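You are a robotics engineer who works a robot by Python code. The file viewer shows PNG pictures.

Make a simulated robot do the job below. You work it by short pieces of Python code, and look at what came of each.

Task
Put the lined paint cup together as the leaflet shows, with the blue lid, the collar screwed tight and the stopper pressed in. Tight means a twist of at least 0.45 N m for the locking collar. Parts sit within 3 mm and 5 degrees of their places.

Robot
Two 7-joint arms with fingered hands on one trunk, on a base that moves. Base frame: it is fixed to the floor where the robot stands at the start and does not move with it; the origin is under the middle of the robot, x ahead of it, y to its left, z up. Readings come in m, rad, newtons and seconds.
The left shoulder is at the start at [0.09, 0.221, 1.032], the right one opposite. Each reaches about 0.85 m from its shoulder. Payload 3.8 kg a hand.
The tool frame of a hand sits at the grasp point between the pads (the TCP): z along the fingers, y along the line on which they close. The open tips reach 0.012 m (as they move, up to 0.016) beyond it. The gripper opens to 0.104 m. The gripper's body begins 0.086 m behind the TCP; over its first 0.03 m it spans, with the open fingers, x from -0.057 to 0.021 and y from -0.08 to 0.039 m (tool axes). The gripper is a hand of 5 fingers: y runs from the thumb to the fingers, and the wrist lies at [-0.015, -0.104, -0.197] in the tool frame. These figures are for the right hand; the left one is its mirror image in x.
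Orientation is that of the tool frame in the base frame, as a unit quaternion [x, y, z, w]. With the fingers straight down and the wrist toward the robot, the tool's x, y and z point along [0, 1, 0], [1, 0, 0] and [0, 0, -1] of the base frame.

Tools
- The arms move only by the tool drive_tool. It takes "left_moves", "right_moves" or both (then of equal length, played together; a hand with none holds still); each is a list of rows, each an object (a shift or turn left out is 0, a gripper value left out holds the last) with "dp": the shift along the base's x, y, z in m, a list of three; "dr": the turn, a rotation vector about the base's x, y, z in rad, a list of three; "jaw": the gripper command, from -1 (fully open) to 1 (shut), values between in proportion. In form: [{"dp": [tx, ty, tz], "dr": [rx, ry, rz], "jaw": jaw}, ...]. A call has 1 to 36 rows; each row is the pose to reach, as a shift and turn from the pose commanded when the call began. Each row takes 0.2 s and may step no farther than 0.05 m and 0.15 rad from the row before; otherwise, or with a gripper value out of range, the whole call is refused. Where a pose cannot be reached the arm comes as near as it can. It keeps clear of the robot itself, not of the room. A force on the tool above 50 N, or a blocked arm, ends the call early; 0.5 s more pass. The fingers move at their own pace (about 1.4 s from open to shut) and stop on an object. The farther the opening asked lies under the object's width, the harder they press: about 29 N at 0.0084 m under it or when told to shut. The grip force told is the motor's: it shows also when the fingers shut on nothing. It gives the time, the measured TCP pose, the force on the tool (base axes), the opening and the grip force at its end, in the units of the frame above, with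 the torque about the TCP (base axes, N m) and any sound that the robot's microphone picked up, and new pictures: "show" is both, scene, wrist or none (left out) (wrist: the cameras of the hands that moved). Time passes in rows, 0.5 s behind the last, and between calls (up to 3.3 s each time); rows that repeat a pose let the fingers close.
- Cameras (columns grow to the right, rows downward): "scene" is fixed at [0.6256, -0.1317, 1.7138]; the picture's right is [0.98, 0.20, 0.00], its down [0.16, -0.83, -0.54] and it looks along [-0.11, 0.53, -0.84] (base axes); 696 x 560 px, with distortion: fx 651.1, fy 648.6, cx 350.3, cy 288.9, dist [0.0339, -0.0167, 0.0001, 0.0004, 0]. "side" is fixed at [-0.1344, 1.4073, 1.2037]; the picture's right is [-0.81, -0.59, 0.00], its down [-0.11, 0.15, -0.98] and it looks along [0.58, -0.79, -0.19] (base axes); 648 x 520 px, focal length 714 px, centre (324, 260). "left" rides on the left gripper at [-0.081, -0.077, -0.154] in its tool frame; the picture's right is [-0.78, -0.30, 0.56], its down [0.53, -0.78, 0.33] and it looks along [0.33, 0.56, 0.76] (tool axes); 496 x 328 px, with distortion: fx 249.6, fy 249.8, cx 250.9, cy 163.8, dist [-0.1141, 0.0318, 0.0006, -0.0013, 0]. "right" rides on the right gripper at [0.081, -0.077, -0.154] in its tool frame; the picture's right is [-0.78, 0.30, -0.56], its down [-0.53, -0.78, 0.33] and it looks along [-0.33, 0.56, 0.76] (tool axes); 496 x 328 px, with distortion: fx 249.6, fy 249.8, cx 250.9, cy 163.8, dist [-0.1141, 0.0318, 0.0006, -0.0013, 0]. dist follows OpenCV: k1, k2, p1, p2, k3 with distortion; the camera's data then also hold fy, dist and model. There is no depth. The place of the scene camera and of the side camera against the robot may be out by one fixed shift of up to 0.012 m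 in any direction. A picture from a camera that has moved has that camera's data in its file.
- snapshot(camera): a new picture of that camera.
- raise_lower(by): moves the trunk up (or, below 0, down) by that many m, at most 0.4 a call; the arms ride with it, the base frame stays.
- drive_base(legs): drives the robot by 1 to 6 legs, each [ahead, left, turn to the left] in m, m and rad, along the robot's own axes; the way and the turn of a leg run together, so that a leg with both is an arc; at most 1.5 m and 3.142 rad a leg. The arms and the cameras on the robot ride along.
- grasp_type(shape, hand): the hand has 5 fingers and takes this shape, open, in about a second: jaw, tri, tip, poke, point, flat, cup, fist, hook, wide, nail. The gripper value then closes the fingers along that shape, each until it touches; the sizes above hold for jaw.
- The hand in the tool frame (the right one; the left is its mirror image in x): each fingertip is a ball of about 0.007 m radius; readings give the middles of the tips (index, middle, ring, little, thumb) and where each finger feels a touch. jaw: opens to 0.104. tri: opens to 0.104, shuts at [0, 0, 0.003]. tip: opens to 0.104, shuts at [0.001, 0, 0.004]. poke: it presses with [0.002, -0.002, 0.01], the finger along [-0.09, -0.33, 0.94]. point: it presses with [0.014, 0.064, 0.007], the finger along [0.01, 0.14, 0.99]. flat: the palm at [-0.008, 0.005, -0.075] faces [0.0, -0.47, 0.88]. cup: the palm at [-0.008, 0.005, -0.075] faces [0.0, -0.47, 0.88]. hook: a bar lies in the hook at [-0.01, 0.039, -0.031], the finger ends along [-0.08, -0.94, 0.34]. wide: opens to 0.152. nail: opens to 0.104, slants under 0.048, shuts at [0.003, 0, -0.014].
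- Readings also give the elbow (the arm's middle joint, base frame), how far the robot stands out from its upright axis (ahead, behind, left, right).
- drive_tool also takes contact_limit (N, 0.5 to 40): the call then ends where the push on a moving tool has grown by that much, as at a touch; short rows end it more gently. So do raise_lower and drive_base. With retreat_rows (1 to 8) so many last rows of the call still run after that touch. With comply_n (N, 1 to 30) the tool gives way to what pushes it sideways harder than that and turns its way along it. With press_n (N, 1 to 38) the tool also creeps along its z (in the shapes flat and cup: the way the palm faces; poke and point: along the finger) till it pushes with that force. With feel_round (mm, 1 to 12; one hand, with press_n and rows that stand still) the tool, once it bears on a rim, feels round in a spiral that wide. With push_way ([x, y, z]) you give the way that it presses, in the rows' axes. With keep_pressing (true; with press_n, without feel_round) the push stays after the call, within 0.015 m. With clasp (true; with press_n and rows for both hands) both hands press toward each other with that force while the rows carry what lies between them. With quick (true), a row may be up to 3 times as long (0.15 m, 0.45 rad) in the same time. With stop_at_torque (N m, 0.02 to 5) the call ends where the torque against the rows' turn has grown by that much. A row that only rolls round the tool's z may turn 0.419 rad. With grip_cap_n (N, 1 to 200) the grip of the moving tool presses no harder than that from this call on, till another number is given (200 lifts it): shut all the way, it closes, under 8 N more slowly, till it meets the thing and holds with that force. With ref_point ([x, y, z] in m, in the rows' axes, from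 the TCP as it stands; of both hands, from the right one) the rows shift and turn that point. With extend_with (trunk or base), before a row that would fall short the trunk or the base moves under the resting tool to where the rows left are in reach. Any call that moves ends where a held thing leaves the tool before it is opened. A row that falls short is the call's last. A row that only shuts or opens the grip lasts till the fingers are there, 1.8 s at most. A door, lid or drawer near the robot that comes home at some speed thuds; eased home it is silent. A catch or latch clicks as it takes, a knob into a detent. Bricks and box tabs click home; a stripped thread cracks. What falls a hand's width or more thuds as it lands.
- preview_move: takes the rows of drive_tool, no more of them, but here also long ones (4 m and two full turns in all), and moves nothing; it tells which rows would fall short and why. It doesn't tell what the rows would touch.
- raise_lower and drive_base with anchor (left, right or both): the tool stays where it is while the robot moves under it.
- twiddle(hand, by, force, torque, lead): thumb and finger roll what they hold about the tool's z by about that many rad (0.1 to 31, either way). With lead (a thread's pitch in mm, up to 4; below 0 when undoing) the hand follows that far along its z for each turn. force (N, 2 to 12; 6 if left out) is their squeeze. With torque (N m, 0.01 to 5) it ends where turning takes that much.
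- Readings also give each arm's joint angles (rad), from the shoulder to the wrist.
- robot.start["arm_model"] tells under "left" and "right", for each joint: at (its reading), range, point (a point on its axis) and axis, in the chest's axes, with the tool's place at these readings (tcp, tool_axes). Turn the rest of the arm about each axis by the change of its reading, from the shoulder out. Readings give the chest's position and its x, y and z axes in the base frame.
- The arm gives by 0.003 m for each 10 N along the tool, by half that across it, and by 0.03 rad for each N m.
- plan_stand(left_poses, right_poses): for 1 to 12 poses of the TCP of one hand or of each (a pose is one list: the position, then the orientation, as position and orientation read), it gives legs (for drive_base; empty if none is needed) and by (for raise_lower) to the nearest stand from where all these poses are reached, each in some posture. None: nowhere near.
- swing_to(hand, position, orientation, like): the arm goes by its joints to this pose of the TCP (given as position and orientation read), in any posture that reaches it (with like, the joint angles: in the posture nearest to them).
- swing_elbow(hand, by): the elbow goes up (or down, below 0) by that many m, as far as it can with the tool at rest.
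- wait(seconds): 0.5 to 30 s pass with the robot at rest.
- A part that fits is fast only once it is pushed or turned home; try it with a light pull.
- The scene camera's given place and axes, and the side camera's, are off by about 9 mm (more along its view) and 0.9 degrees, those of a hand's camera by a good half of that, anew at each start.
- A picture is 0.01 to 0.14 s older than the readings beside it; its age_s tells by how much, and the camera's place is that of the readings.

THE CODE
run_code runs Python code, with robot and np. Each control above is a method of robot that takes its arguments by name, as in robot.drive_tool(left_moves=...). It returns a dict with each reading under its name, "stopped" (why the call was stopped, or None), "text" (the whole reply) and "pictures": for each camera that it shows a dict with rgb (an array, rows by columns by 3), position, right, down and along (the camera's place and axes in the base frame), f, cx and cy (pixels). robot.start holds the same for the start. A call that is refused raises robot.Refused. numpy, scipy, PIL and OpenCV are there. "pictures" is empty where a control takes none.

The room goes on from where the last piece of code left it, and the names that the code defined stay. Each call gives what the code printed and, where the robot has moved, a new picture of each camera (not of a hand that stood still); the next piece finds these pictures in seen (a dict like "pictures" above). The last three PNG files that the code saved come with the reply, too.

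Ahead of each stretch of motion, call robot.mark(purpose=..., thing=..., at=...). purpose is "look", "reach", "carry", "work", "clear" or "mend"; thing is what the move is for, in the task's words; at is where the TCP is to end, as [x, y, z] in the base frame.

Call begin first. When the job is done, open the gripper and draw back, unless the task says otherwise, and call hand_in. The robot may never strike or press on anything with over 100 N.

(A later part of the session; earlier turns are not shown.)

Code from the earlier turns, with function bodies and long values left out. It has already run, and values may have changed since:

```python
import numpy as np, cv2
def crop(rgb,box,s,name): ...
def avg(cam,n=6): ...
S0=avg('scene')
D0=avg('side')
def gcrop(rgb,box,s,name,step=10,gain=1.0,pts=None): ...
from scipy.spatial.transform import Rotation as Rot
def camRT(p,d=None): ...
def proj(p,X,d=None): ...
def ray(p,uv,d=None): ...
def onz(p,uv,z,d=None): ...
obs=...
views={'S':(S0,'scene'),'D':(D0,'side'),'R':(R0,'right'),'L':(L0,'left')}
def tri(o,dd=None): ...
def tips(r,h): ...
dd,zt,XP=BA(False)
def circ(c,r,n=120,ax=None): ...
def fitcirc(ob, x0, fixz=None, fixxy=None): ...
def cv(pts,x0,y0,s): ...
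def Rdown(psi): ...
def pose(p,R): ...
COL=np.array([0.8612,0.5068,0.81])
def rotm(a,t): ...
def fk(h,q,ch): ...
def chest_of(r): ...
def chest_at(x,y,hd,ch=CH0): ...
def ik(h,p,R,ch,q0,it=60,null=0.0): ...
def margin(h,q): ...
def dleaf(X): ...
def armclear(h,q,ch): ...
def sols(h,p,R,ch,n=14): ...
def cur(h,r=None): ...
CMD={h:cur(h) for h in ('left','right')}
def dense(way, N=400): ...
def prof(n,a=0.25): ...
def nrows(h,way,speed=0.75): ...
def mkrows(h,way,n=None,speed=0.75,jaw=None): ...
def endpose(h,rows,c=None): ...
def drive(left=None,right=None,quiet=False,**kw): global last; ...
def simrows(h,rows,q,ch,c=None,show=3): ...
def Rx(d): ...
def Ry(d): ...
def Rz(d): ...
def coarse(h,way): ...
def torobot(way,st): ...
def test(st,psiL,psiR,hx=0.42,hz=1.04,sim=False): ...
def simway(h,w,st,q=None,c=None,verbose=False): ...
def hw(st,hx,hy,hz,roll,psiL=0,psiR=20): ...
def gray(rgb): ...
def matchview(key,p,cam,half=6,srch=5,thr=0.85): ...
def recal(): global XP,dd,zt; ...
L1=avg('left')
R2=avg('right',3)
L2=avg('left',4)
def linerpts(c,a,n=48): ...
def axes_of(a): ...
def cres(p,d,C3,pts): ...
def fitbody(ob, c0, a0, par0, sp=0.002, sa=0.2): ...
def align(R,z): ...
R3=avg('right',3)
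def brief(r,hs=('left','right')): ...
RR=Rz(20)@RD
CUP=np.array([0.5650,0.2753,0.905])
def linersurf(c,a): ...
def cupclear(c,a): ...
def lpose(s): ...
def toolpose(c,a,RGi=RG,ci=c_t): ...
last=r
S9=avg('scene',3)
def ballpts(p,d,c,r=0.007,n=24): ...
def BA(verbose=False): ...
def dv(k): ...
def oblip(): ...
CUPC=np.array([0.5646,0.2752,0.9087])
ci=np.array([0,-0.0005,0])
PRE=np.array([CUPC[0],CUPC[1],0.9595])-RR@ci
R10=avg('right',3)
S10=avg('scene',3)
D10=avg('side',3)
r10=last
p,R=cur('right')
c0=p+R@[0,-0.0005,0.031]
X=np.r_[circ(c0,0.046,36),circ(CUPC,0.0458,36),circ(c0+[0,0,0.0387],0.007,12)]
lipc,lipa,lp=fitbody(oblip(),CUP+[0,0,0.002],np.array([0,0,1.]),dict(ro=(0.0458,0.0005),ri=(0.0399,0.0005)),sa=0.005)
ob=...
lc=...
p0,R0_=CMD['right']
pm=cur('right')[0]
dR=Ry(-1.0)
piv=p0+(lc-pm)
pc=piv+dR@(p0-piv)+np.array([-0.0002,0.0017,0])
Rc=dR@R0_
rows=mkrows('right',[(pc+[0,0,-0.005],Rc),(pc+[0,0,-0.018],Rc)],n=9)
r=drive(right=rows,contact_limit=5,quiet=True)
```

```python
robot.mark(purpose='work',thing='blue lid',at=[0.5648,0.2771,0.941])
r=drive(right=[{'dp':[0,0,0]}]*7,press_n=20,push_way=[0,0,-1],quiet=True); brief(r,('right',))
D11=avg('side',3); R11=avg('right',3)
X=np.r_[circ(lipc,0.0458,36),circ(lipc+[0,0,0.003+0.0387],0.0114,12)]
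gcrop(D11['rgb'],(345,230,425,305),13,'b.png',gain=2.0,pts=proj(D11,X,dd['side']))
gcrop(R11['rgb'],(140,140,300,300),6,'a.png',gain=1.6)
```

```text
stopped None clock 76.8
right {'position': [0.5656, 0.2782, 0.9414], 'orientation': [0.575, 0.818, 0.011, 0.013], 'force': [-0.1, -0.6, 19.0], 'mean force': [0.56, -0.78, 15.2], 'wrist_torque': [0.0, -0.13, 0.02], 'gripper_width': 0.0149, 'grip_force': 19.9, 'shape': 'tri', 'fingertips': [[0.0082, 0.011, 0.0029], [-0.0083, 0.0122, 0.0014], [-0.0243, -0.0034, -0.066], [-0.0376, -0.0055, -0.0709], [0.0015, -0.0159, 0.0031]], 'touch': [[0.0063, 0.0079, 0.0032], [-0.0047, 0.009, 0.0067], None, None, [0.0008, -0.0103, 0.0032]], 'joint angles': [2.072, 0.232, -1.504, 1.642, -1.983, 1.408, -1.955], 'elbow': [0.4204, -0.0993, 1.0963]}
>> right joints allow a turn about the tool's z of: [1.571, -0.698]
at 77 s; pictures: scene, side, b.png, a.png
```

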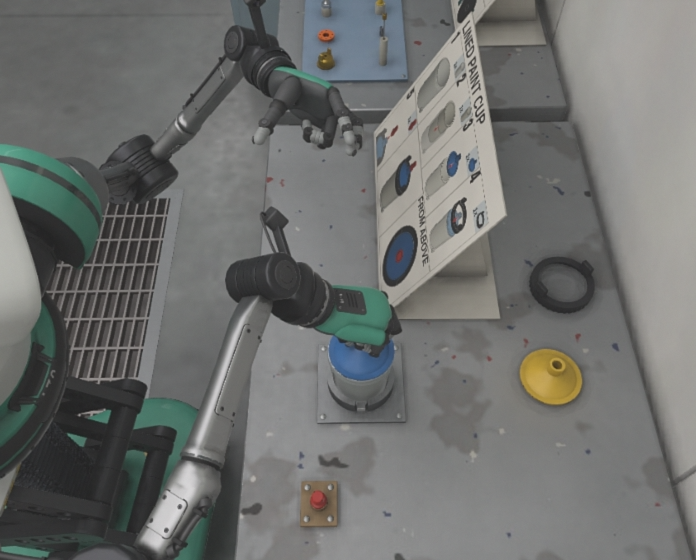

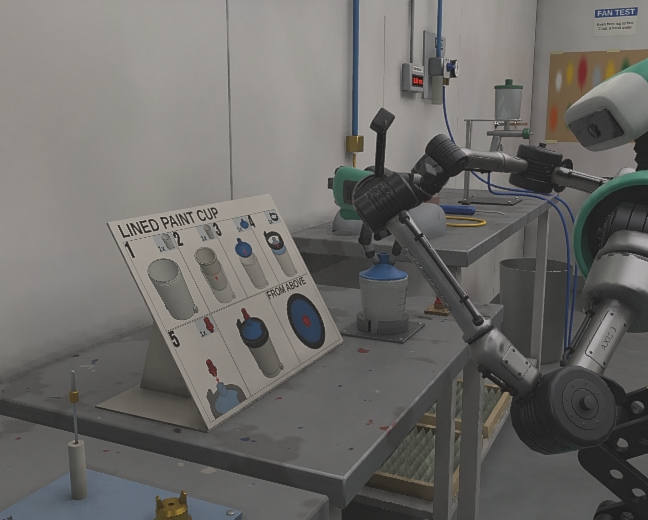

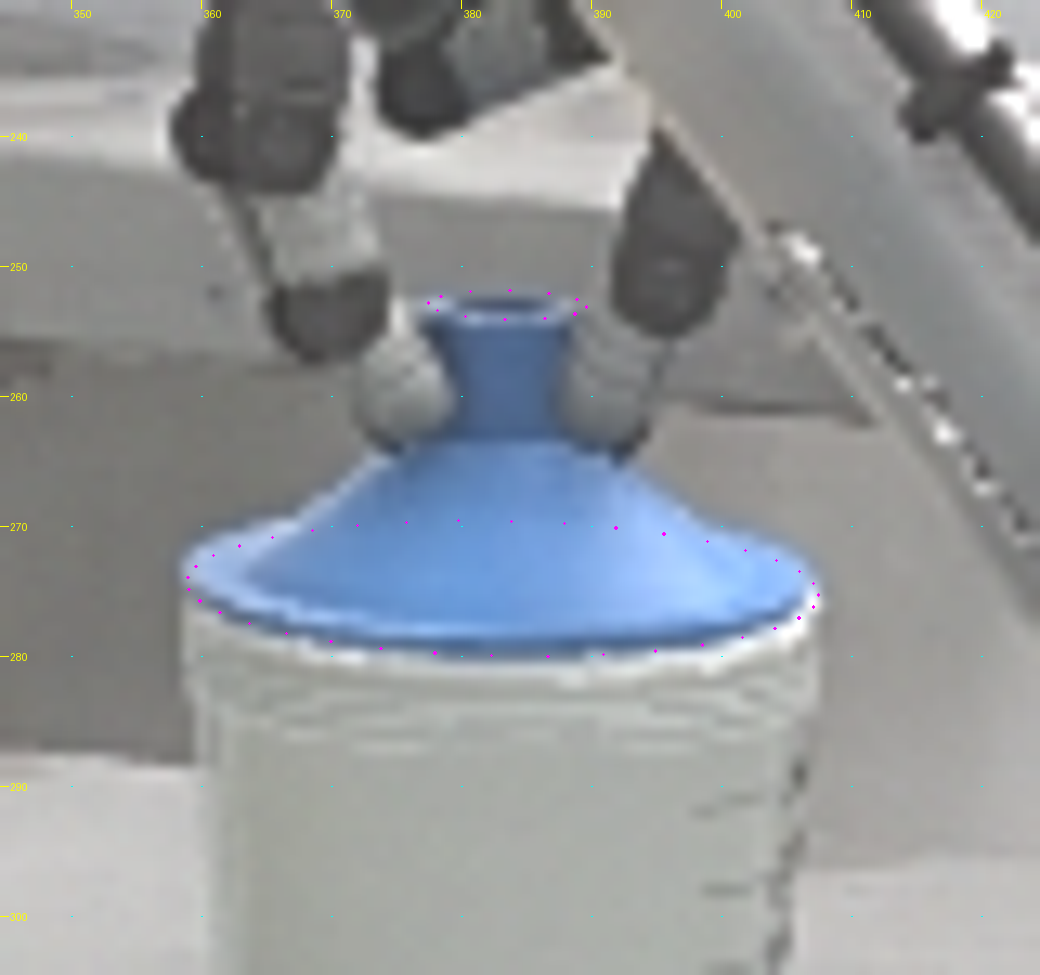

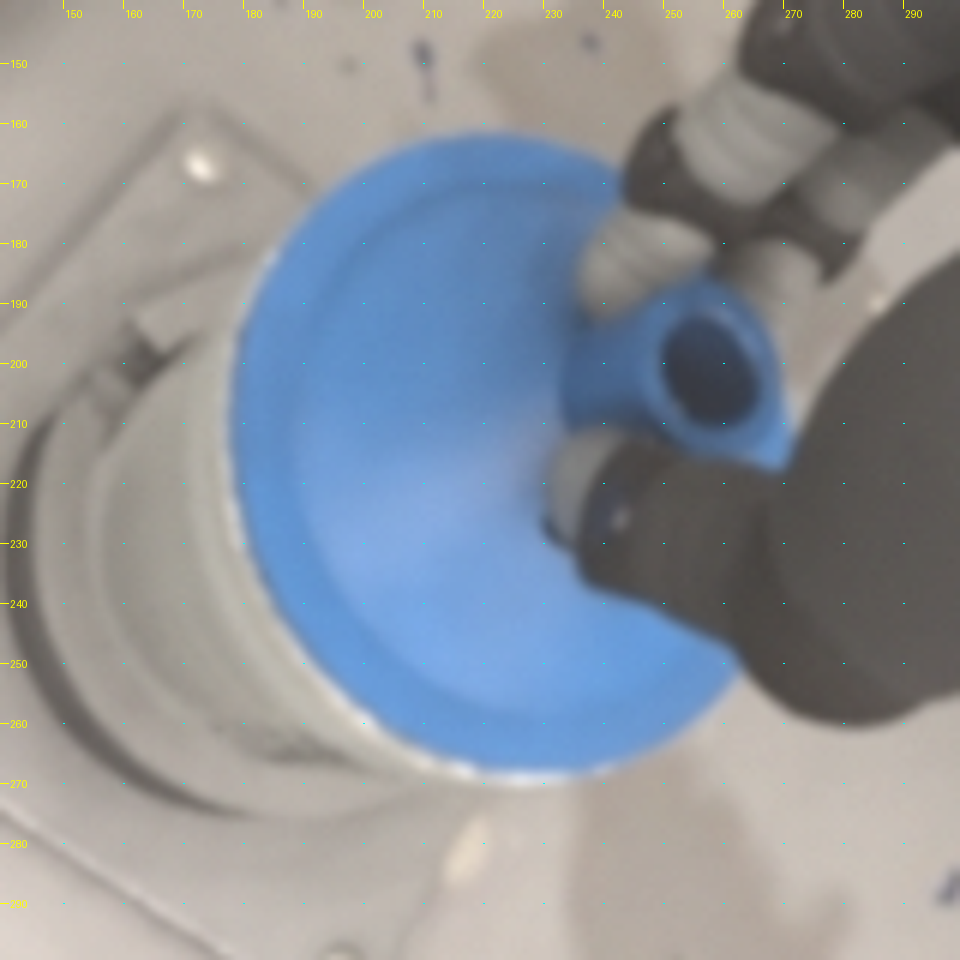

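```python
gcrop(S9['rgb'],(0,340,280,560),4,'a.png',gain=1.8,step=20)
gcrop(D0['rgb'],(320,290,580,520),4,'b.png',gain=1.8,step=20)
gcrop(L1['rgb'],(200,60,496,328),4,'c.png',gain=1.5,step=20)
def torob(X,st=(0.0242,0.1307,4.985)): return (np.atleast_2d(X)-[st[0],st[1],0])@Rz(st[2])
for z in (0.1,0.2,0.3): print(z,torob(onz(S9,[(160,397),(195,404),(215,430),(220,470),(212,540),(214,410),(226,440)],z,dd['scene'])).round(3)[:,:2].tolist())
for ps in (45,60,75):
    print(ps,robot.plan_stand(right_poses=[pose(COL+[0,0,0.002],Rdown(np.radians(ps))),pose(COL+[0,0,0.06],Rdown(np.radians(ps)))])['text'])
```

```text
0.1 [[0.001, 0.321], [0.098, 0.31], [0.166, 0.244], [0.199, 0.143], [0.214, -0.021], [0.152, 0.298], [0.199, 0.221]]
0.2 [[0.037, 0.282], [0.128, 0.272], [0.191, 0.21], [0.223, 0.115], [0.237, -0.039], [0.178, 0.26], [0.223, 0.188]]
0.3 [[0.073, 0.243], [0.158, 0.233], [0.217, 0.176], [0.247, 0.087], [0.26, -0.057], [0.205, 0.223], [0.247, 0.155]]
45 legs: [[0.075, 0.15, 0.0], [0.0, 0.0, 1.047]]
by: 0.0
60 legs: [[0.075, 0.15, 0.0], [0.0, 0.0, 1.047]]
by: -0.1
75 legs: [[0.075, 0.15, 0.0], [0.0, 0.0, 1.047]]
by: -0.1
at 79 s; pictures: scene, side, a.png, b.png, c.png
```

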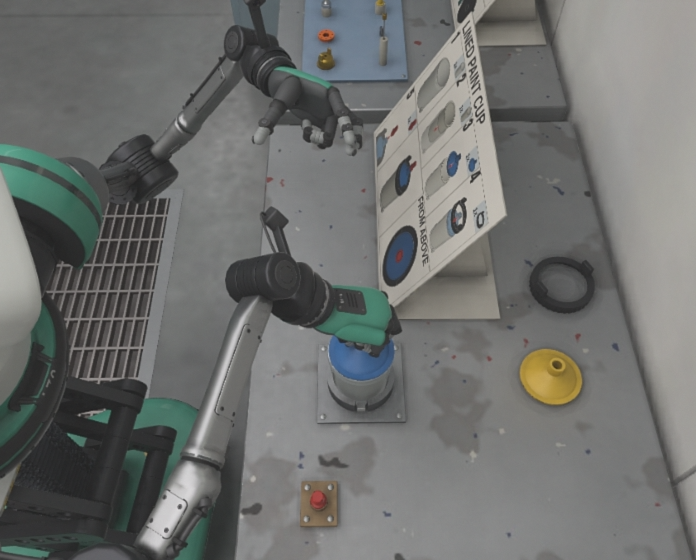

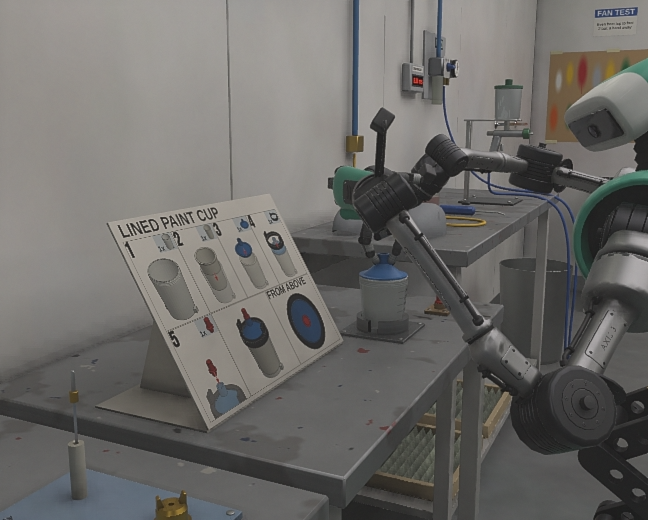

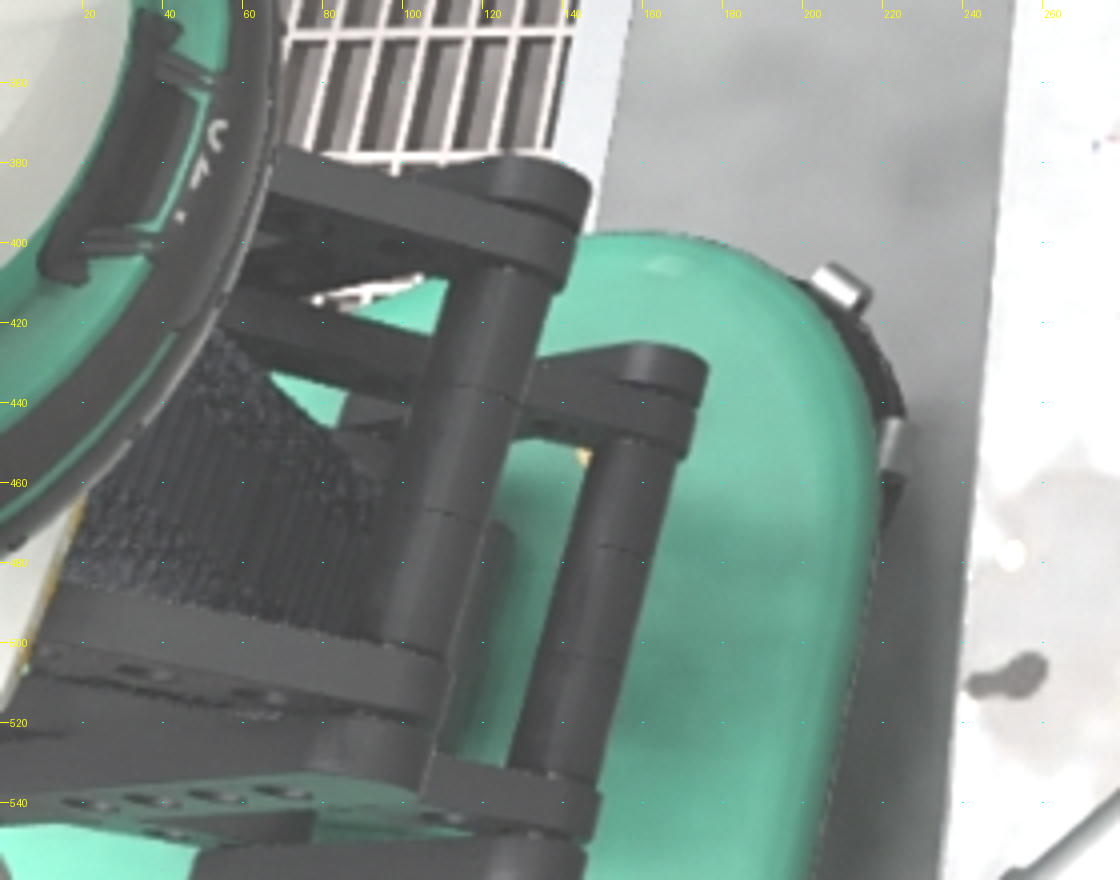

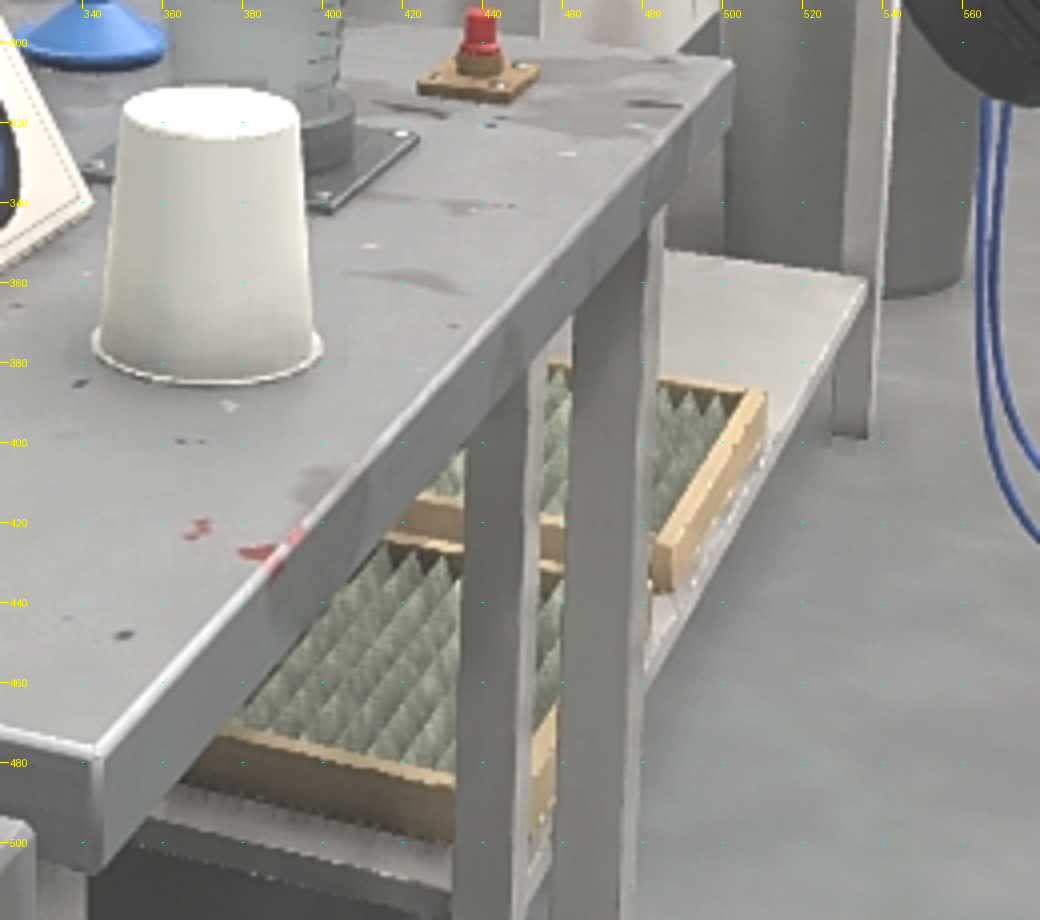

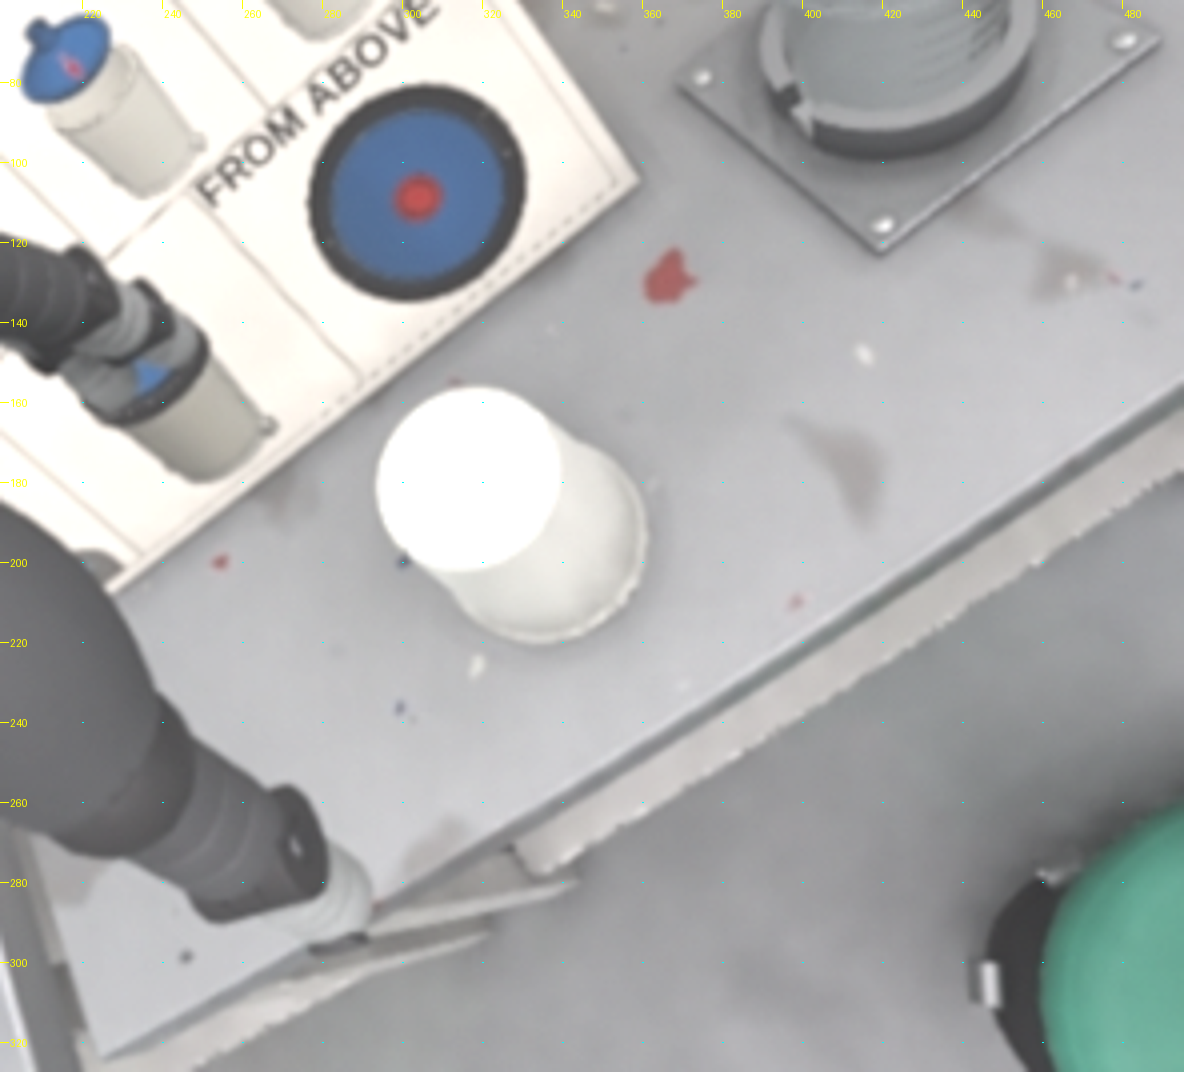

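```python
def seam(p,u0,v0,u1,v1,n=7,w=6):
    G=cv2.GaussianBlur(gray(p['rgb']),(0,0),0.8); a=np.array([u0,v0],float); b=np.array([u1,v1],float); t=(b-a)/np.linalg.norm(b-a); nn=np.array([-t[1],t[0]]); out=[]
    for s in np.linspace(0,1,n):
        k=np.arange(-w,w+0.01,0.1); P_=(a+(b-a)*s)[None]+k[:,None]*nn
        v=cv2.remap(G,P_[:,0].astype(np.float32)[None],P_[:,1].astype(np.float32)[None],cv2.INTER_CUBIC)[0]; out.append(P_[v.argmin()])
    return np.array(out)
A=[];b=[]
for k,seg in [('R',(215,5,205,22)),('R1',(332,7,268,69)),('R4',(485,62,362,101)),('R9',(388,7,302,75)),('R8',(485,54,358,103)),('S',(693,472,682,480))]:
    pts=seam(views[k][0],*seg); t,v=ray(views[k][0],pts,dv(k)); az=np.arctan2(v[:,1],v[:,0]); print(k,t[:2].round(3),np.degrees(az).round(2))
    a=np.median(az); n_=np.array([-np.sin(a),np.cos(a)]); A.append(n_); b.append(n_@t[:2])
W=np.linalg.lstsq(np.array(A),np.array(b),rcond=None)[0]; print('seam',W,(np.array(A)@W-b).round(4))
nT=np.array([0.981,0.195]); 
for z in (0.8006,):
    print('collar',fitcirc([(S0,dd['scene'],cv([(295,510),(325,585),(400,650),(510,682),(600,662),(660,610)],480,200,6))],[0.86,0.49,0.8,0.05],fixz=z))
for z in (0.814,0.816,0.818):
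  print('top outer',fitcirc([(S0,dd['scene'],cv([(465,340),(299,480),(688,520),(530,650),(350,378),(570,362),(660,595)],480,200,6))],[0.86,0.49,z,0.05],fixz=z))
print('wall from collar',(W-COL[:2])@nT)
print('strut foot',onz(S0,[(487,275),(440,276)],0.802,dd['scene']).round(3),onz(D0,[(140,388)],0.802,dd['side']).round(3))
gcrop(S9['rgb'],(520,245,605,320),12,'a.png',gain=2.8)
gcrop(R2['rgb'],(270,130,340,200),12,'b.png',gain=2.5)
gcrop(L2['rgb'],(40,0,130,75),10,'c.png',gain=1.6)
```

```text
R [0.378 0.119] [7.82 7.84 7.85 7.83 7.83 7.84 7.87]
R1 [0.39  0.283] [-6.76 -6.75 -6.77 -6.76 -6.8  -6.78 -6.77]
R4 [0.465 0.323] [-16.79 -15.36 -13.93 -13.14 -12.28 -11.7  -11.71]
R9 [0.637 0.2  ] [1.2  1.19 1.23 1.2  1.17 1.24 1.2 ]
R8 [0.455 0.31 ] [-15.13 -15.61 -13.62 -14.65 -11.78 -10.73 -10.23]
S [ 0.632 -0.128] [39.91 40.73 40.74 40.75 40.73 40.75 40.8 ]
seam [1.00054468 0.19877363] [-0.0063 -0.0112  0.0007 -0.0084  0.0203  0.0071]
collar (array([0.8605, 0.505 , 0.8006, 0.0513]), np.float64(0.13))
top outer (array([0.8593, 0.5056, 0.814 , 0.0511]), np.float64(0.37))
top outer (array([0.8588, 0.5042, 0.816 , 0.051 ]), np.float64(0.37))
top outer (array([0.8583, 0.5028, 0.818 , 0.0509]), np.float64(0.37))
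wall from collar 0.07663198608733623
strut foot [[0.74  0.505 0.802]
 [0.663 0.49  0.802]] [[0.691 0.755 0.802]]
at 79 s; pictures: a.png, b.png, c.png
```

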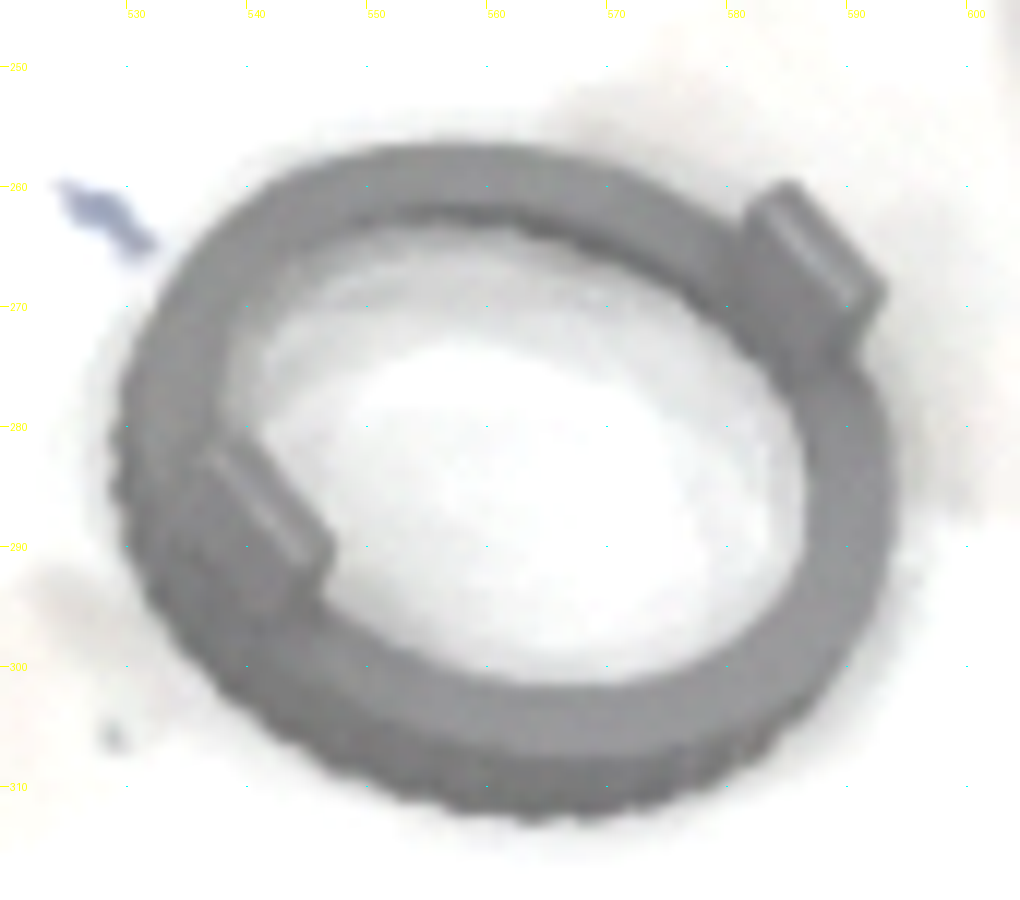

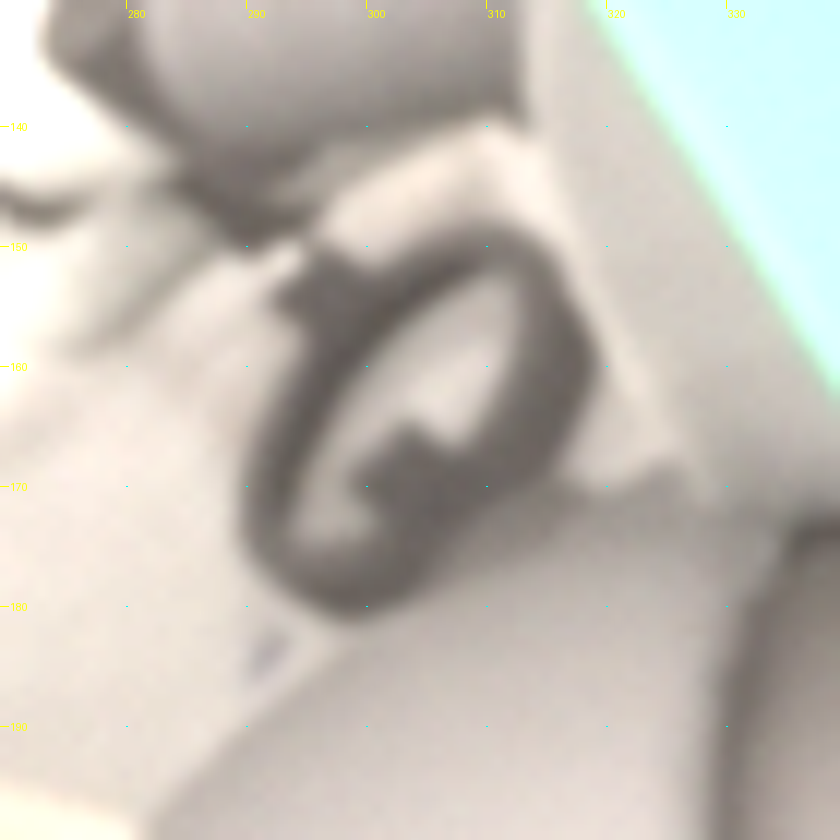

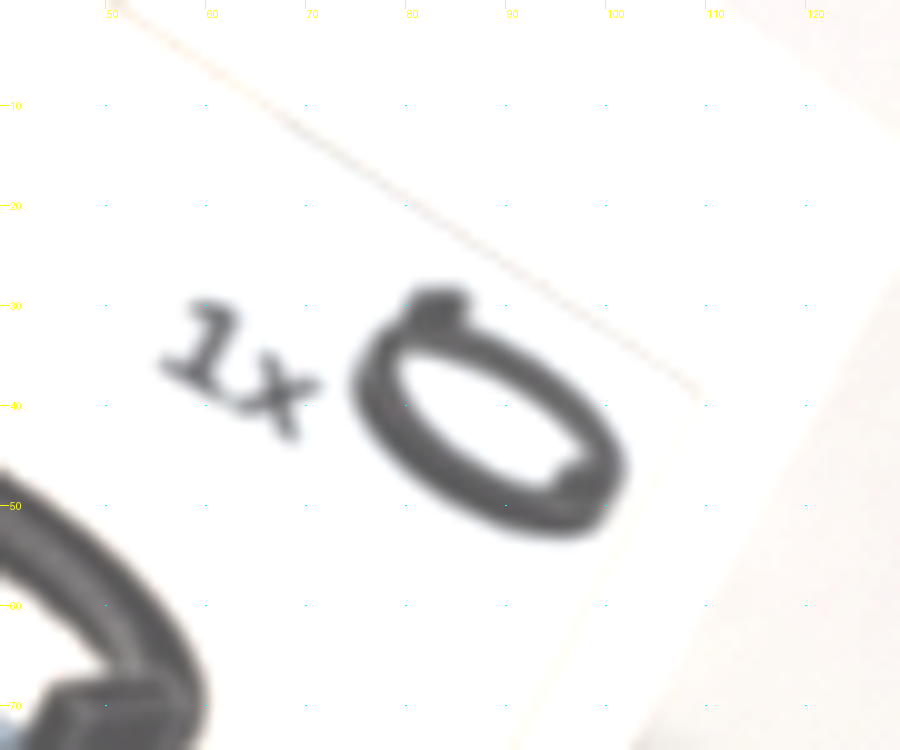

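```python
far=cv([(785,180),(888,287),(862,305),(755,200)],520,245,12); near=cv([(243,432),(338,548),(305,568),(208,448)],520,245,12)
for z in (0.826,0.829,0.832):
    F=onz(S9,far,z,dd['scene']); N=onz(S9,near,z,dd['scene']); m=(F.mean(0)+N.mean(0))/2; d=F.mean(0)-N.mean(0); a=np.arctan2(d[1],d[0]); e=np.array([np.cos(a),np.sin(a),0]); t=np.array([-e[1],e[0],0])
    print(z,m.round(4),np.degrees(a).round(1),'radial',((F-m)@e).round(4),((N-m)@e).round(4),'tang',((F-m)@t).round(4),((N-m)@t).round(4))
print(tri(dict(S=np.mean(far,0),R2=cv([(298,275)],270,130,12)[0]),dd),tri(dict(S=np.mean(near,0),R2=cv([(378,450)],270,130,12)[0]),dd))
COL=np.array([0.8600,0.5052,0.812])
def swivel_scan(h,p,R,ch,q0):
    q,e,pts=ik(h,p,R,ch,q0,it=100)
    if e>1e-3: return []
    out=[]
    for sg in (1,-1):
        qq=q.copy(); prev=None
        for k in range(60):
            P_,R_,pts,axs=fk(h,qq,ch); out.append((qq.copy(),pts[3].copy()))
            J=np.r_[np.cross(axs,P_-pts).T,axs.T]; nv=np.linalg.svd(J)[2][-1]
            if prev is None: nv=nv*sg*np.sign(nv[2])
            elif nv@prev<0: nv=-nv
            prev=nv; q2=qq+0.08*nv
            if margin(h,q2)<0.0: break
            qq,e,_=ik(h,p,R,ch,q2,it=10)
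            if e>1e-3: break
    return sorted(out,key=lambda x:x[1][2])
qn=np.array(last['right_joint angles'])
for st in [(0.10,0.2,60),(0.09,0.27,55),(0.115,0.12,65),(0.13,0.05,75),(0.115,0.12,80)]:
    ch=chest_at(*st)
    for psi in (40,50,60,70):
        sc=swivel_scan('right',COL,Rdown(np.radians(psi)),ch,np.array([1.8,0.9,-1.6,1.1,-1.9,1.0,-2.8]))
        if not sc: print(st,psi,'none'); continue
        print(st,psi,'elbow z range',sc[0][1].round(2),sc[-1][1].round(2),'q',sc[0][0].round(1),sc[-1][0].round(1))
```

```text
0.826 [0.862  0.5102 0.826 ] 37.4 radial [0.0474 0.0486 0.0437 0.0417] [-0.0426 -0.0424 -0.0482 -0.0483] tang [ 0.0107 -0.0099 -0.0107  0.0099] [ 0.0106 -0.0104 -0.0109  0.0107]
0.829 [0.8612 0.508  0.829 ] 37.4 radial [0.0473 0.0485 0.0435 0.0416] [-0.0425 -0.0423 -0.048  -0.0481] tang [ 0.0107 -0.0099 -0.0107  0.0099] [ 0.0106 -0.0103 -0.0109  0.0106]
0.832 [0.8604 0.5059 0.832 ] 37.4 radial [0.0471 0.0483 0.0434 0.0414] [-0.0423 -0.0421 -0.0478 -0.0479] tang [ 0.0107 -0.0099 -0.0106  0.0099] [ 0.0106 -0.0103 -0.0109  0.0106]
[0.89544285 0.53047231 0.83522857] [0.82353939 0.47373817 0.83824368]
(0.1, 0.2, 60) 40 elbow z range [0.58 0.21 0.88] [0.62 0.16 1.1 ] q [ 0.9  0.7  0.   1.3 -2.6  1.4 -3. ] [ 2.5  1.1 -2.5  1.3 -1.6  0.7 -2.5]
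(0.1, 0.2, 60) 50 elbow z range [0.61 0.16 0.94] [0.62 0.15 1.09] q [ 1.1  1.  -0.4  1.3 -2.1  1.2 -3. ] [ 2.5  1.1 -2.5  1.3 -1.4  0.6 -2.9]
(0.1, 0.2, 60) 60 none
(0.1, 0.2, 60) 70 none
(0.09, 0.27, 55) 40 elbow z range [0.58 0.21 0.89] [0.6  0.17 1.1 ] q [ 0.9  0.8 -0.1  1.4 -2.5  1.4 -3. ] [ 2.5  1.2 -2.5  1.4 -1.6  0.7 -2.6]
(0.09, 0.27, 55) 50 elbow z range [0.6  0.16 0.97] [0.61 0.17 1.1 ] q [ 1.2  1.2 -0.7  1.4 -1.9  1.1 -3. ] [ 2.5  1.2 -2.6  1.4 -1.3  0.6 -3. ]
(0.09, 0.27, 55) 60 none
(0.09, 0.27, 55) 70 none
(0.115, 0.12, 65) 40 elbow z range [0.59 0.2  0.88] [0.63 0.15 1.1 ] q [ 1.   0.6  0.   1.2 -2.8  1.4 -3. ] [ 2.4  1.  -2.6  1.2 -1.5  0.7 -2.4]
(0.115, 0.12, 65) 50 elbow z range [0.62 0.16 0.92] [0.64 0.15 1.1 ] q [ 1.1  0.9 -0.3  1.2 -2.3  1.3 -3. ] [ 2.4  1.  -2.5  1.2 -1.4  0.6 -2.8]
(0.115, 0.12, 65) 60 none
(0.115, 0.12, 65) 70 none
(0.13, 0.05, 75) 40 elbow z range [0.59 0.19 0.88] [0.65 0.14 1.09] q [ 1.   0.7  0.1  1.2 -2.8  1.4 -2.9] [ 2.4  1.1 -2.5  1.2 -1.6  0.8 -2.4]
(0.13, 0.05, 75) 50 elbow z range [0.62 0.16 0.91] [0.65 0.14 1.09] q [ 1.   0.9 -0.1  1.2 -2.4  1.3 -3. ] [ 2.4  1.1 -2.5  1.2 -1.4  0.7 -2.7]
(0.13, 0.05, 75) 60 none
(0.13, 0.05, 75) 70 none
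(0.115, 0.12, 80) 40 elbow z range [0.64 0.13 1.01] [0.58 0.25 1.19] q [ 2.9  1.7 -2.6  1.4 -2.   1.  -2.6] [-0.2  2.4 -0.5  1.4 -0.5  0.3 -3. ]
(0.115, 0.12, 80) 50 elbow z range [0.64 0.13 1.01] [0.61 0.19 1.16] q [ 2.9  1.7 -2.5  1.4 -1.9  1.  -2.8] [-0.   2.1 -0.4  1.4 -0.9  0.4 -3. ]
(0.115, 0.12, 80) 60 none
(0.115, 0.12, 80) 70 none
at 79 s; pictures: none, as the robot has not moved
```

```python
def psirange(h,p,ch,q0,psi0):
    q,e,_=ik(h,p,Rdown(np.radians(psi0)),ch,q0,null=0.05,it=80)
    if e>1e-3: return None
    out=[]
    for sg in (1,-1):
        qq=q.copy(); ps=psi0
        while abs(ps-psi0)<260:
            q2,e,pts=ik(h,p,Rdown(np.radians(ps+sg*5)),ch,qq,null=0.06,it=25)
            if e>1e-3 or np.abs(q2-qq).max()>0.5: break
            qq=q2; ps+=sg*5
        out.append((ps,qq.round(1).tolist(),fk(h,qq,ch)[2][3].round(2).tolist()))
    return out
PC=np.array([0.5647,0.2751,0.925])
for st in [(0.10,0.2,60),(0.10,0.2,35),(0.10,0.2,10),(0.02,0.2,20),(0.0,0.3,10),(0.05,0.35,0),(0.02,0.13,5)]:
  for dz in (0,0.15):
    ch=chest_at(*st); ch=(ch[0]+[0,0,dz],ch[1])
    o=psirange('right',PC,ch,qn,20)
    print(st,dz,None if o is None else (o[0][0]-o[1][0],o))
ql=np.array(robot.start['left_joint angles'])
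for st in [(0.10,0.2,60),(0.10,0.2,35),(0.10,0.2,10),(0.02,0.13,5)]:
    o=psirange('left',PC,chest_at(*st),ql,0); print('left',st,None if o is None else (o[0][0]-o[1][0],o))
```

```text
(0.1, 0.2, 60) 0 None
(0.1, 0.2, 60) 0.15 None
(0.1, 0.2, 35) 0 None
(0.1, 0.2, 35) 0.15 None
(0.1, 0.2, 10) 0 (315, [(75, [1.9, 0.8, -1.4, 2.0, -1.5, 1.1, -3.0], [0.48, -0.15, 1.06]), (-240, [2.2, 0.6, -1.8, 1.7, -0.7, 1.2, 2.1], [0.49, -0.11, 1.12])])
(0.1, 0.2, 10) 0.15 (315, [(75, [1.9, 0.8, -1.8, 2.1, -1.8, 0.7, -2.9], [0.48, -0.14, 1.19]), (-240, [1.9, 0.6, -1.8, 1.7, -1.0, 1.0, 2.1], [0.5, -0.1, 1.18])])
(0.02, 0.2, 20) 0 (305, [(65, [2.0, 1.0, -1.4, 2.0, -1.6, 1.1, -2.9], [0.43, -0.13, 1.06]), (-240, [2.2, 0.8, -1.8, 1.5, -0.8, 1.3, 2.0], [0.45, -0.08, 1.1])])
(0.02, 0.2, 20) 0.15 (310, [(70, [2.2, 0.9, -2.1, 2.0, -1.6, 0.6, -3.0], [0.43, -0.12, 1.23]), (-240, [1.8, 0.8, -1.7, 1.6, -1.0, 1.1, 1.9], [0.45, -0.08, 1.17])])
(0.0, 0.3, 10) 0 (295, [(55, [1.9, 1.0, -1.4, 1.9, -1.5, 1.1, -3.0], [0.35, -0.09, 1.05]), (-240, [2.2, 0.7, -1.8, 1.4, -0.7, 1.4, 1.8], [0.38, -0.03, 1.1])])
(0.0, 0.3, 10) 0.15 (295, [(55, [1.8, 1.0, -1.7, 1.9, -1.8, 0.8, -2.9], [0.35, -0.1, 1.17]), (-240, [1.8, 0.7, -1.7, 1.4, -0.9, 1.3, 1.7], [0.39, -0.03, 1.18])])
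(0.05, 0.35, 0) 0 (290, [(50, [2.0, 0.9, -1.4, 2.0, -1.6, 1.1, -2.9], [0.34, -0.09, 1.06]), (-240, [2.2, 0.6, -1.8, 1.5, -0.7, 1.4, 1.8], [0.38, -0.02, 1.11])])
(0.05, 0.35, 0) 0.15 (295, [(55, [1.8, 0.9, -1.7, 2.0, -1.7, 0.8, -3.0], [0.34, -0.09, 1.18]), (-240, [1.9, 0.7, -1.8, 1.5, -0.9, 1.2, 1.7], [0.39, -0.03, 1.18])])
(0.02, 0.13, 5) 0 (135, [(65, [2.0, 0.3, -1.5, 1.5, -1.6, 1.1, -3.0], [0.42, -0.13, 1.07]), (-70, [2.2, -0.4, -1.9, 0.7, -1.5, 2.0, -0.9], [0.36, 0.08, 1.12])])
(0.02, 0.13, 5) 0.15 (140, [(65, [1.9, 0.3, -1.8, 1.6, -1.7, 0.8, -2.9], [0.42, -0.13, 1.18]), (-75, [1.7, -0.4, -1.6, 0.7, -2.0, 2.0, -0.7], [0.37, 0.08, 1.15])])
left (0.1, 0.2, 60) None
left (0.1, 0.2, 35) None
left (0.1, 0.2, 10) None
left (0.02, 0.13, 5) (155, [(40, [-1.0, 2.6, 1.5, 1.9, 1.2, -1.8, 1.8], [0.33, 0.51, 1.11]), (-115, [-1.0, 2.6, 1.4, 1.2, 2.4, -1.5, -1.4], [0.33, 0.51, 1.1])])
at 79 s; pictures: none, as the robot has not moved
```

```python
obsL={'tn':dict(S=(506.3,215),D=(269.3,194),R2=cv([(590,-68)],145,150,7)[0]),'tf':dict(S=(472,12),D=(107.5,223)),'bn':dict(S=(379.8,317.5),D=(342.6,339.7),L=(280.5,156)),'bf':dict(S=(374,131),D=(208.5,430))}
del obsL['tn']['R2']; obsL['tn']['R3']=cv([(450,116)],150,100,5)[0]; views['R3']=(R3,'right')
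LF=np.array([tri(obsL[k],dd) for k in ('bn','tn','tf','bf')]); print(LF.round(3))
YEL=XP['yel']; WALL=np.array([1.0225,0.208]); nT=np.array([0.9809,0.1946])
def handpts(open_=0.059):
    P_=[]
    for x in (0.009,-0.009):
        P_+=[(x,open_,0.004,0.008),(x,open_+0.006,-0.017,0.009),(x,open_+0.005,-0.04,0.01),(x,0.03,-0.08,0.012)]
    P_+=[(0,-open_,0.002,0.008),(0,-open_+0.004,-0.02,0.01),(0,-0.045,-0.06,0.016),(-0.028,0.032,-0.04,0.01),(-0.045,0.028,-0.045,0.01),(-0.046,0.025,-0.08,0.012),(-0.015,-0.0714,-0.1534,0.04),(0.083,-0.081,-0.159,0.022),(0.05,-0.075,-0.156,0.012)]
    return np.array(P_)
def clear2(q,ch,collar=False):
    P_,R_,pts,axs=fk('right',q,ch); H=handpts(); X=P_+H[:,:3]@R_.T; rad=H[:,3]; nm=['hand']*(len(H)-3)+['j7','cam','stalk']
    s=np.linspace(0,1,14)[:,None]
    X=np.r_[X,pts[3]*(1-s)+pts[5]*s,pts[5]+np.linspace(-0.035,0.035,5)[:,None]*axs[5],[pts[3]],pts[1]*(1-s)+pts[3]*s]
    rad=np.r_[rad,np.linspace(0.035,0.022,14),[0.03]*5,0.075,[0.045]*14]; nm+=['fore']*14+['wrist']*5+['elbow']+['upper']*14
    if collar:
        C=P_+circ([0,0,0.0245],0.048,24)@R_.T; X=np.r_[X,C]; rad=np.r_[rad,[0.003]*24]; nm+=['collar']*24
    def cone(X,c,ztop):
        r=np.hypot(*(X[:,:2]-c[:2]).T); z=X[:,2]-ztop
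        pr=np.array([(0,0),(0.0114,0),(0.0114,-0.01),(0.0114,-0.019),(0.02,-0.025),(0.03,-0.032),(0.04,-0.038),(0.046,-0.039),(0.046,-0.06),(0.046,-0.09)])
        return np.hypot(r[:,None]-pr[:,0],z[:,None]-pr[:,1]).min(1)
    out={}
    for k,d in (('leaf',dleaf(X)),('wall',(WALL-X[:,:2])@nT),('yel',cone(X,YEL,0.851)),('cup',cone(X,CUPC,0.95))):
        i=np.argmin(d-rad); out[k]=(round(float((d-rad)[i]),3),nm[i])
    return out
STA=(0.095,0.23,45); chA=chest_at(*STA)
RC=Rdown(np.radians(37.4)); GC=np.array([0.8602,0.5055,0.8280])
ANC=(np.array([0.72,0.19,0.99]),Rdown(np.radians(30)))
win=[(np.array([0.83,0.28,0.925]),Ry(4)@Rdown(np.radians(42))),(np.array([0.872,0.385,0.89]),Ry(7)@Rdown(np.radians(43))),(np.array([0.868,0.46,0.868]),Ry(3)@Rdown(np.radians(40))),(GC+[0,0,0.03],RC),(GC,RC)]
def simclear(way,c,q,ch,collar=False,n=26):
    pp,rr,e=dense([c]+way,n)
    for a,b in zip(pp,rr):
        q,er,pts=ik('right',a,Rot.from_rotvec(b).as_matrix()@c[1],ch,q,null=0.05,it=40)
        print(a.round(3),'%.4f'%er,q.round(1),pts[3].round(2),clear2(q,ch,collar))
    return q
q=simclear(win,ANC,np.array([2.2,1.1,-1.7,2.0,-1.6,1.2,-2.4]),chA,True)
p_,R_=cur('right'); X=p_+handpts(0.015)[:,:3]@R_.T
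gcrop(S10['rgb'],(210,180,420,380),5,'a.png',gain=1.5,pts=proj(S10,cur('right',r10)[0]+handpts(0.015)[:,:3]@cur('right',r10)[1].T,dd['scene']))
```

```text
[[0.577 0.39  0.807]
 [0.725 0.418 1.064]
 [0.649 0.828 1.064]
 [0.499 0.803 0.806]]
[0.72 0.19 0.99] 0.0000 [ 2.4  1.9 -1.5  2.1 -1.7  1.6 -2.7] [ 0.48 -0.1   1.  ] {'leaf': (0.172, 'collar'), 'wall': (0.227, 'hand'), 'yel': (0.169, 'collar'), 'cup': (0.096, 'collar')}
[0.735 0.197 0.982] 0.0000 [ 2.3  1.8 -1.5  2.1 -1.7  1.5 -2.7] [ 0.49 -0.1   1.01] {'leaf': (0.169, 'collar'), 'wall': (0.211, 'hand'), 'yel': (0.153, 'collar'), 'cup': (0.101, 'collar')}
[0.75  0.205 0.974] 0.0000 [ 2.3  1.8 -1.5  2.  -1.7  1.5 -2.8] [ 0.49 -0.09  1.02] {'leaf': (0.167, 'collar'), 'wall': (0.195, 'hand'), 'yel': (0.136, 'collar'), 'cup': (0.108, 'collar')}
[0.764 0.214 0.966] 0.0000 [ 2.2  1.8 -1.5  1.9 -1.7  1.4 -2.8] [ 0.5  -0.09  1.02] {'leaf': (0.166, 'collar'), 'wall': (0.18, 'hand'), 'yel': (0.12, 'collar'), 'cup': (0.115, 'collar')}
[0.777 0.224 0.959] 0.0000 [ 2.2  1.7 -1.5  1.9 -1.7  1.4 -2.8] [ 0.51 -0.08  1.03] {'leaf': (0.165, 'collar'), 'wall': (0.165, 'hand'), 'yel': (0.104, 'collar'), 'cup': (0.123, 'collar')}
[0.789 0.234 0.951] 0.0000 [ 2.1  1.7 -1.5  1.8 -1.6  1.3 -2.9] [ 0.52 -0.07  1.03] {'leaf': (0.161, 'cam'), 'wall': (0.152, 'hand'), 'yel': (0.089, 'collar'), 'cup': (0.132, 'collar')}
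[0.801 0.244 0.945] 0.0000 [ 2.1  1.6 -1.5  1.8 -1.6  1.3 -2.9] [ 0.53 -0.06  1.04] {'leaf': (0.149, 'cam'), 'wall': (0.138, 'hand'), 'yel': (0.076, 'collar'), 'cup': (0.14, 'collar')}
[0.811 0.255 0.938] 0.0000 [ 2.1  1.6 -1.5  1.7 -1.6  1.3 -2.9] [ 0.54 -0.05  1.04] {'leaf': (0.137, 'cam'), 'wall': (0.126, 'hand'), 'yel': (0.063, 'collar'), 'cup': (0.149, 'collar')}
[0.821 0.267 0.932] 0.0000 [ 2.   1.5 -1.5  1.7 -1.6  1.3 -2.9] [ 0.55 -0.04  1.04] {'leaf': (0.125, 'cam'), 'wall': (0.114, 'hand'), 'yel': (0.053, 'collar'), 'cup': (0.158, 'collar')}
[0.829 0.279 0.925] 0.0000 [ 2.   1.5 -1.5  1.6 -1.6  1.2 -3. ] [ 0.55 -0.03  1.04] {'leaf': (0.113, 'cam'), 'wall': (0.103, 'hand'), 'yel': (0.045, 'collar'), 'cup': (0.166, 'collar')}
[0.838 0.292 0.92 ] 0.0000 [ 2.   1.4 -1.5  1.6 -1.6  1.2 -3. ] [ 0.56 -0.02  1.04] {'leaf': (0.1, 'cam'), 'wall': (0.093, 'hand'), 'yel': (0.04, 'collar'), 'cup': (0.175, 'collar')}
[0.846 0.306 0.914] 0.0000 [ 2.   1.4 -1.5  1.5 -1.6  1.2 -3. ] [ 0.57 -0.    1.04] {'leaf': (0.087, 'cam'), 'wall': (0.082, 'hand'), 'yel': (0.037, 'collar'), 'cup': (0.184, 'hand')}
[0.854 0.321 0.909] 0.0000 [ 1.9  1.3 -1.5  1.4 -1.6  1.2 -3. ] [0.58 0.01 1.04] {'leaf': (0.075, 'cam'), 'wall': (0.07, 'hand'), 'yel': (0.04, 'collar'), 'cup': (0.181, 'upper')}
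[0.861 0.337 0.904] 0.0000 [ 1.9  1.3 -1.4  1.4 -1.6  1.2 -3. ] [0.59 0.03 1.04] {'leaf': (0.063, 'cam'), 'wall': (0.06, 'hand'), 'yel': (0.037, 'collar'), 'cup': (0.168, 'elbow')}
[0.867 0.353 0.9  ] 0.0000 [ 1.9  1.2 -1.4  1.3 -1.6  1.2 -3. ] [0.59 0.04 1.04] {'leaf': (0.053, 'cam'), 'wall': (0.051, 'hand'), 'yel': (0.025, 'collar'), 'cup': (0.155, 'elbow')}
[0.871 0.369 0.895] 0.0000 [ 1.9  1.2 -1.4  1.2 -1.6  1.2 -3. ] [0.6  0.06 1.04] {'leaf': (0.044, 'cam'), 'wall': (0.044, 'hand'), 'yel': (0.018, 'collar'), 'cup': (0.143, 'elbow')}
[0.872 0.386 0.89 ] 0.0000 [ 1.9  1.1 -1.4  1.2 -1.6  1.2 -3. ] [0.6  0.07 1.04] {'leaf': (0.036, 'cam'), 'wall': (0.04, 'hand'), 'yel': (0.013, 'collar'), 'cup': (0.132, 'elbow')}
[0.872 0.402 0.885] 0.0000 [ 1.9  1.1 -1.5  1.2 -1.6  1.2 -3. ] [0.6  0.08 1.04] {'leaf': (0.03, 'cam'), 'wall': (0.037, 'hand'), 'yel': (0.016, 'collar'), 'cup': (0.123, 'elbow')}
[0.871 0.418 0.88 ] 0.0000 [ 1.9  1.  -1.5  1.2 -1.7  1.1 -2.9] [0.61 0.09 1.04] {'leaf': (0.028, 'cam'), 'wall': (0.034, 'hand'), 'yel': (0.028, 'collar'), 'cup': (0.116, 'elbow')}
[0.87  0.435 0.875] 0.0000 [ 1.9  1.  -1.5  1.2 -1.7  1.1 -2.9] [0.61 0.1  1.04] {'leaf': (0.029, 'cam'), 'wall': (0.033, 'hand'), 'yel': (0.038, 'collar'), 'cup': (0.108, 'elbow')}
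[0.869 0.452 0.87 ] 0.0000 [ 1.9  1.  -1.5  1.2 -1.7  1.1 -2.8] [0.61 0.12 1.04] {'leaf': (0.032, 'cam'), 'wall': (0.031, 'hand'), 'yel': (0.041, 'collar'), 'cup': (0.101, 'elbow')}
[0.867 0.469 0.866] 0.0000 [ 1.9  0.9 -1.5  1.2 -1.8  1.1 -2.8] [0.61 0.13 1.04] {'leaf': (0.021, 'wrist'), 'wall': (0.03, 'hand'), 'yel': (0.051, 'collar'), 'cup': (0.093, 'elbow')}
[0.863 0.491 0.863] 0.0000 [ 1.9  0.9 -1.5  1.1 -1.8  1.1 -2.7] [0.61 0.14 1.04] {'leaf': (0.013, 'wrist'), 'wall': (0.029, 'hand'), 'yel': (0.068, 'collar'), 'cup': (0.082, 'elbow')}
[0.86  0.505 0.859] 0.0000 [ 1.9  0.8 -1.6  1.1 -1.9  1.  -2.6] [0.61 0.15 1.04] {'leaf': (0.011, 'wrist'), 'wall': (0.03, 'hand'), 'yel': (0.08, 'collar'), 'cup': (0.074, 'elbow')}
[0.86  0.505 0.849] 0.0000 [ 1.9  0.8 -1.6  1.1 -1.9  1.  -2.6] [0.61 0.15 1.04] {'leaf': (0.016, 'wrist'), 'wall': (0.03, 'hand'), 'yel': (0.078, 'collar'), 'cup': (0.072, 'elbow')}
[0.86  0.505 0.828] 0.0000 [ 1.9  0.8 -1.6  1.1 -1.9  1.  -2.6] [0.61 0.15 1.03] {'leaf': (0.026, 'wrist'), 'wall': (0.03, 'hand'), 'yel': (0.078, 'collar'), 'cup': (0.068, 'elbow')}
at 79 s; pictures: a.png
```

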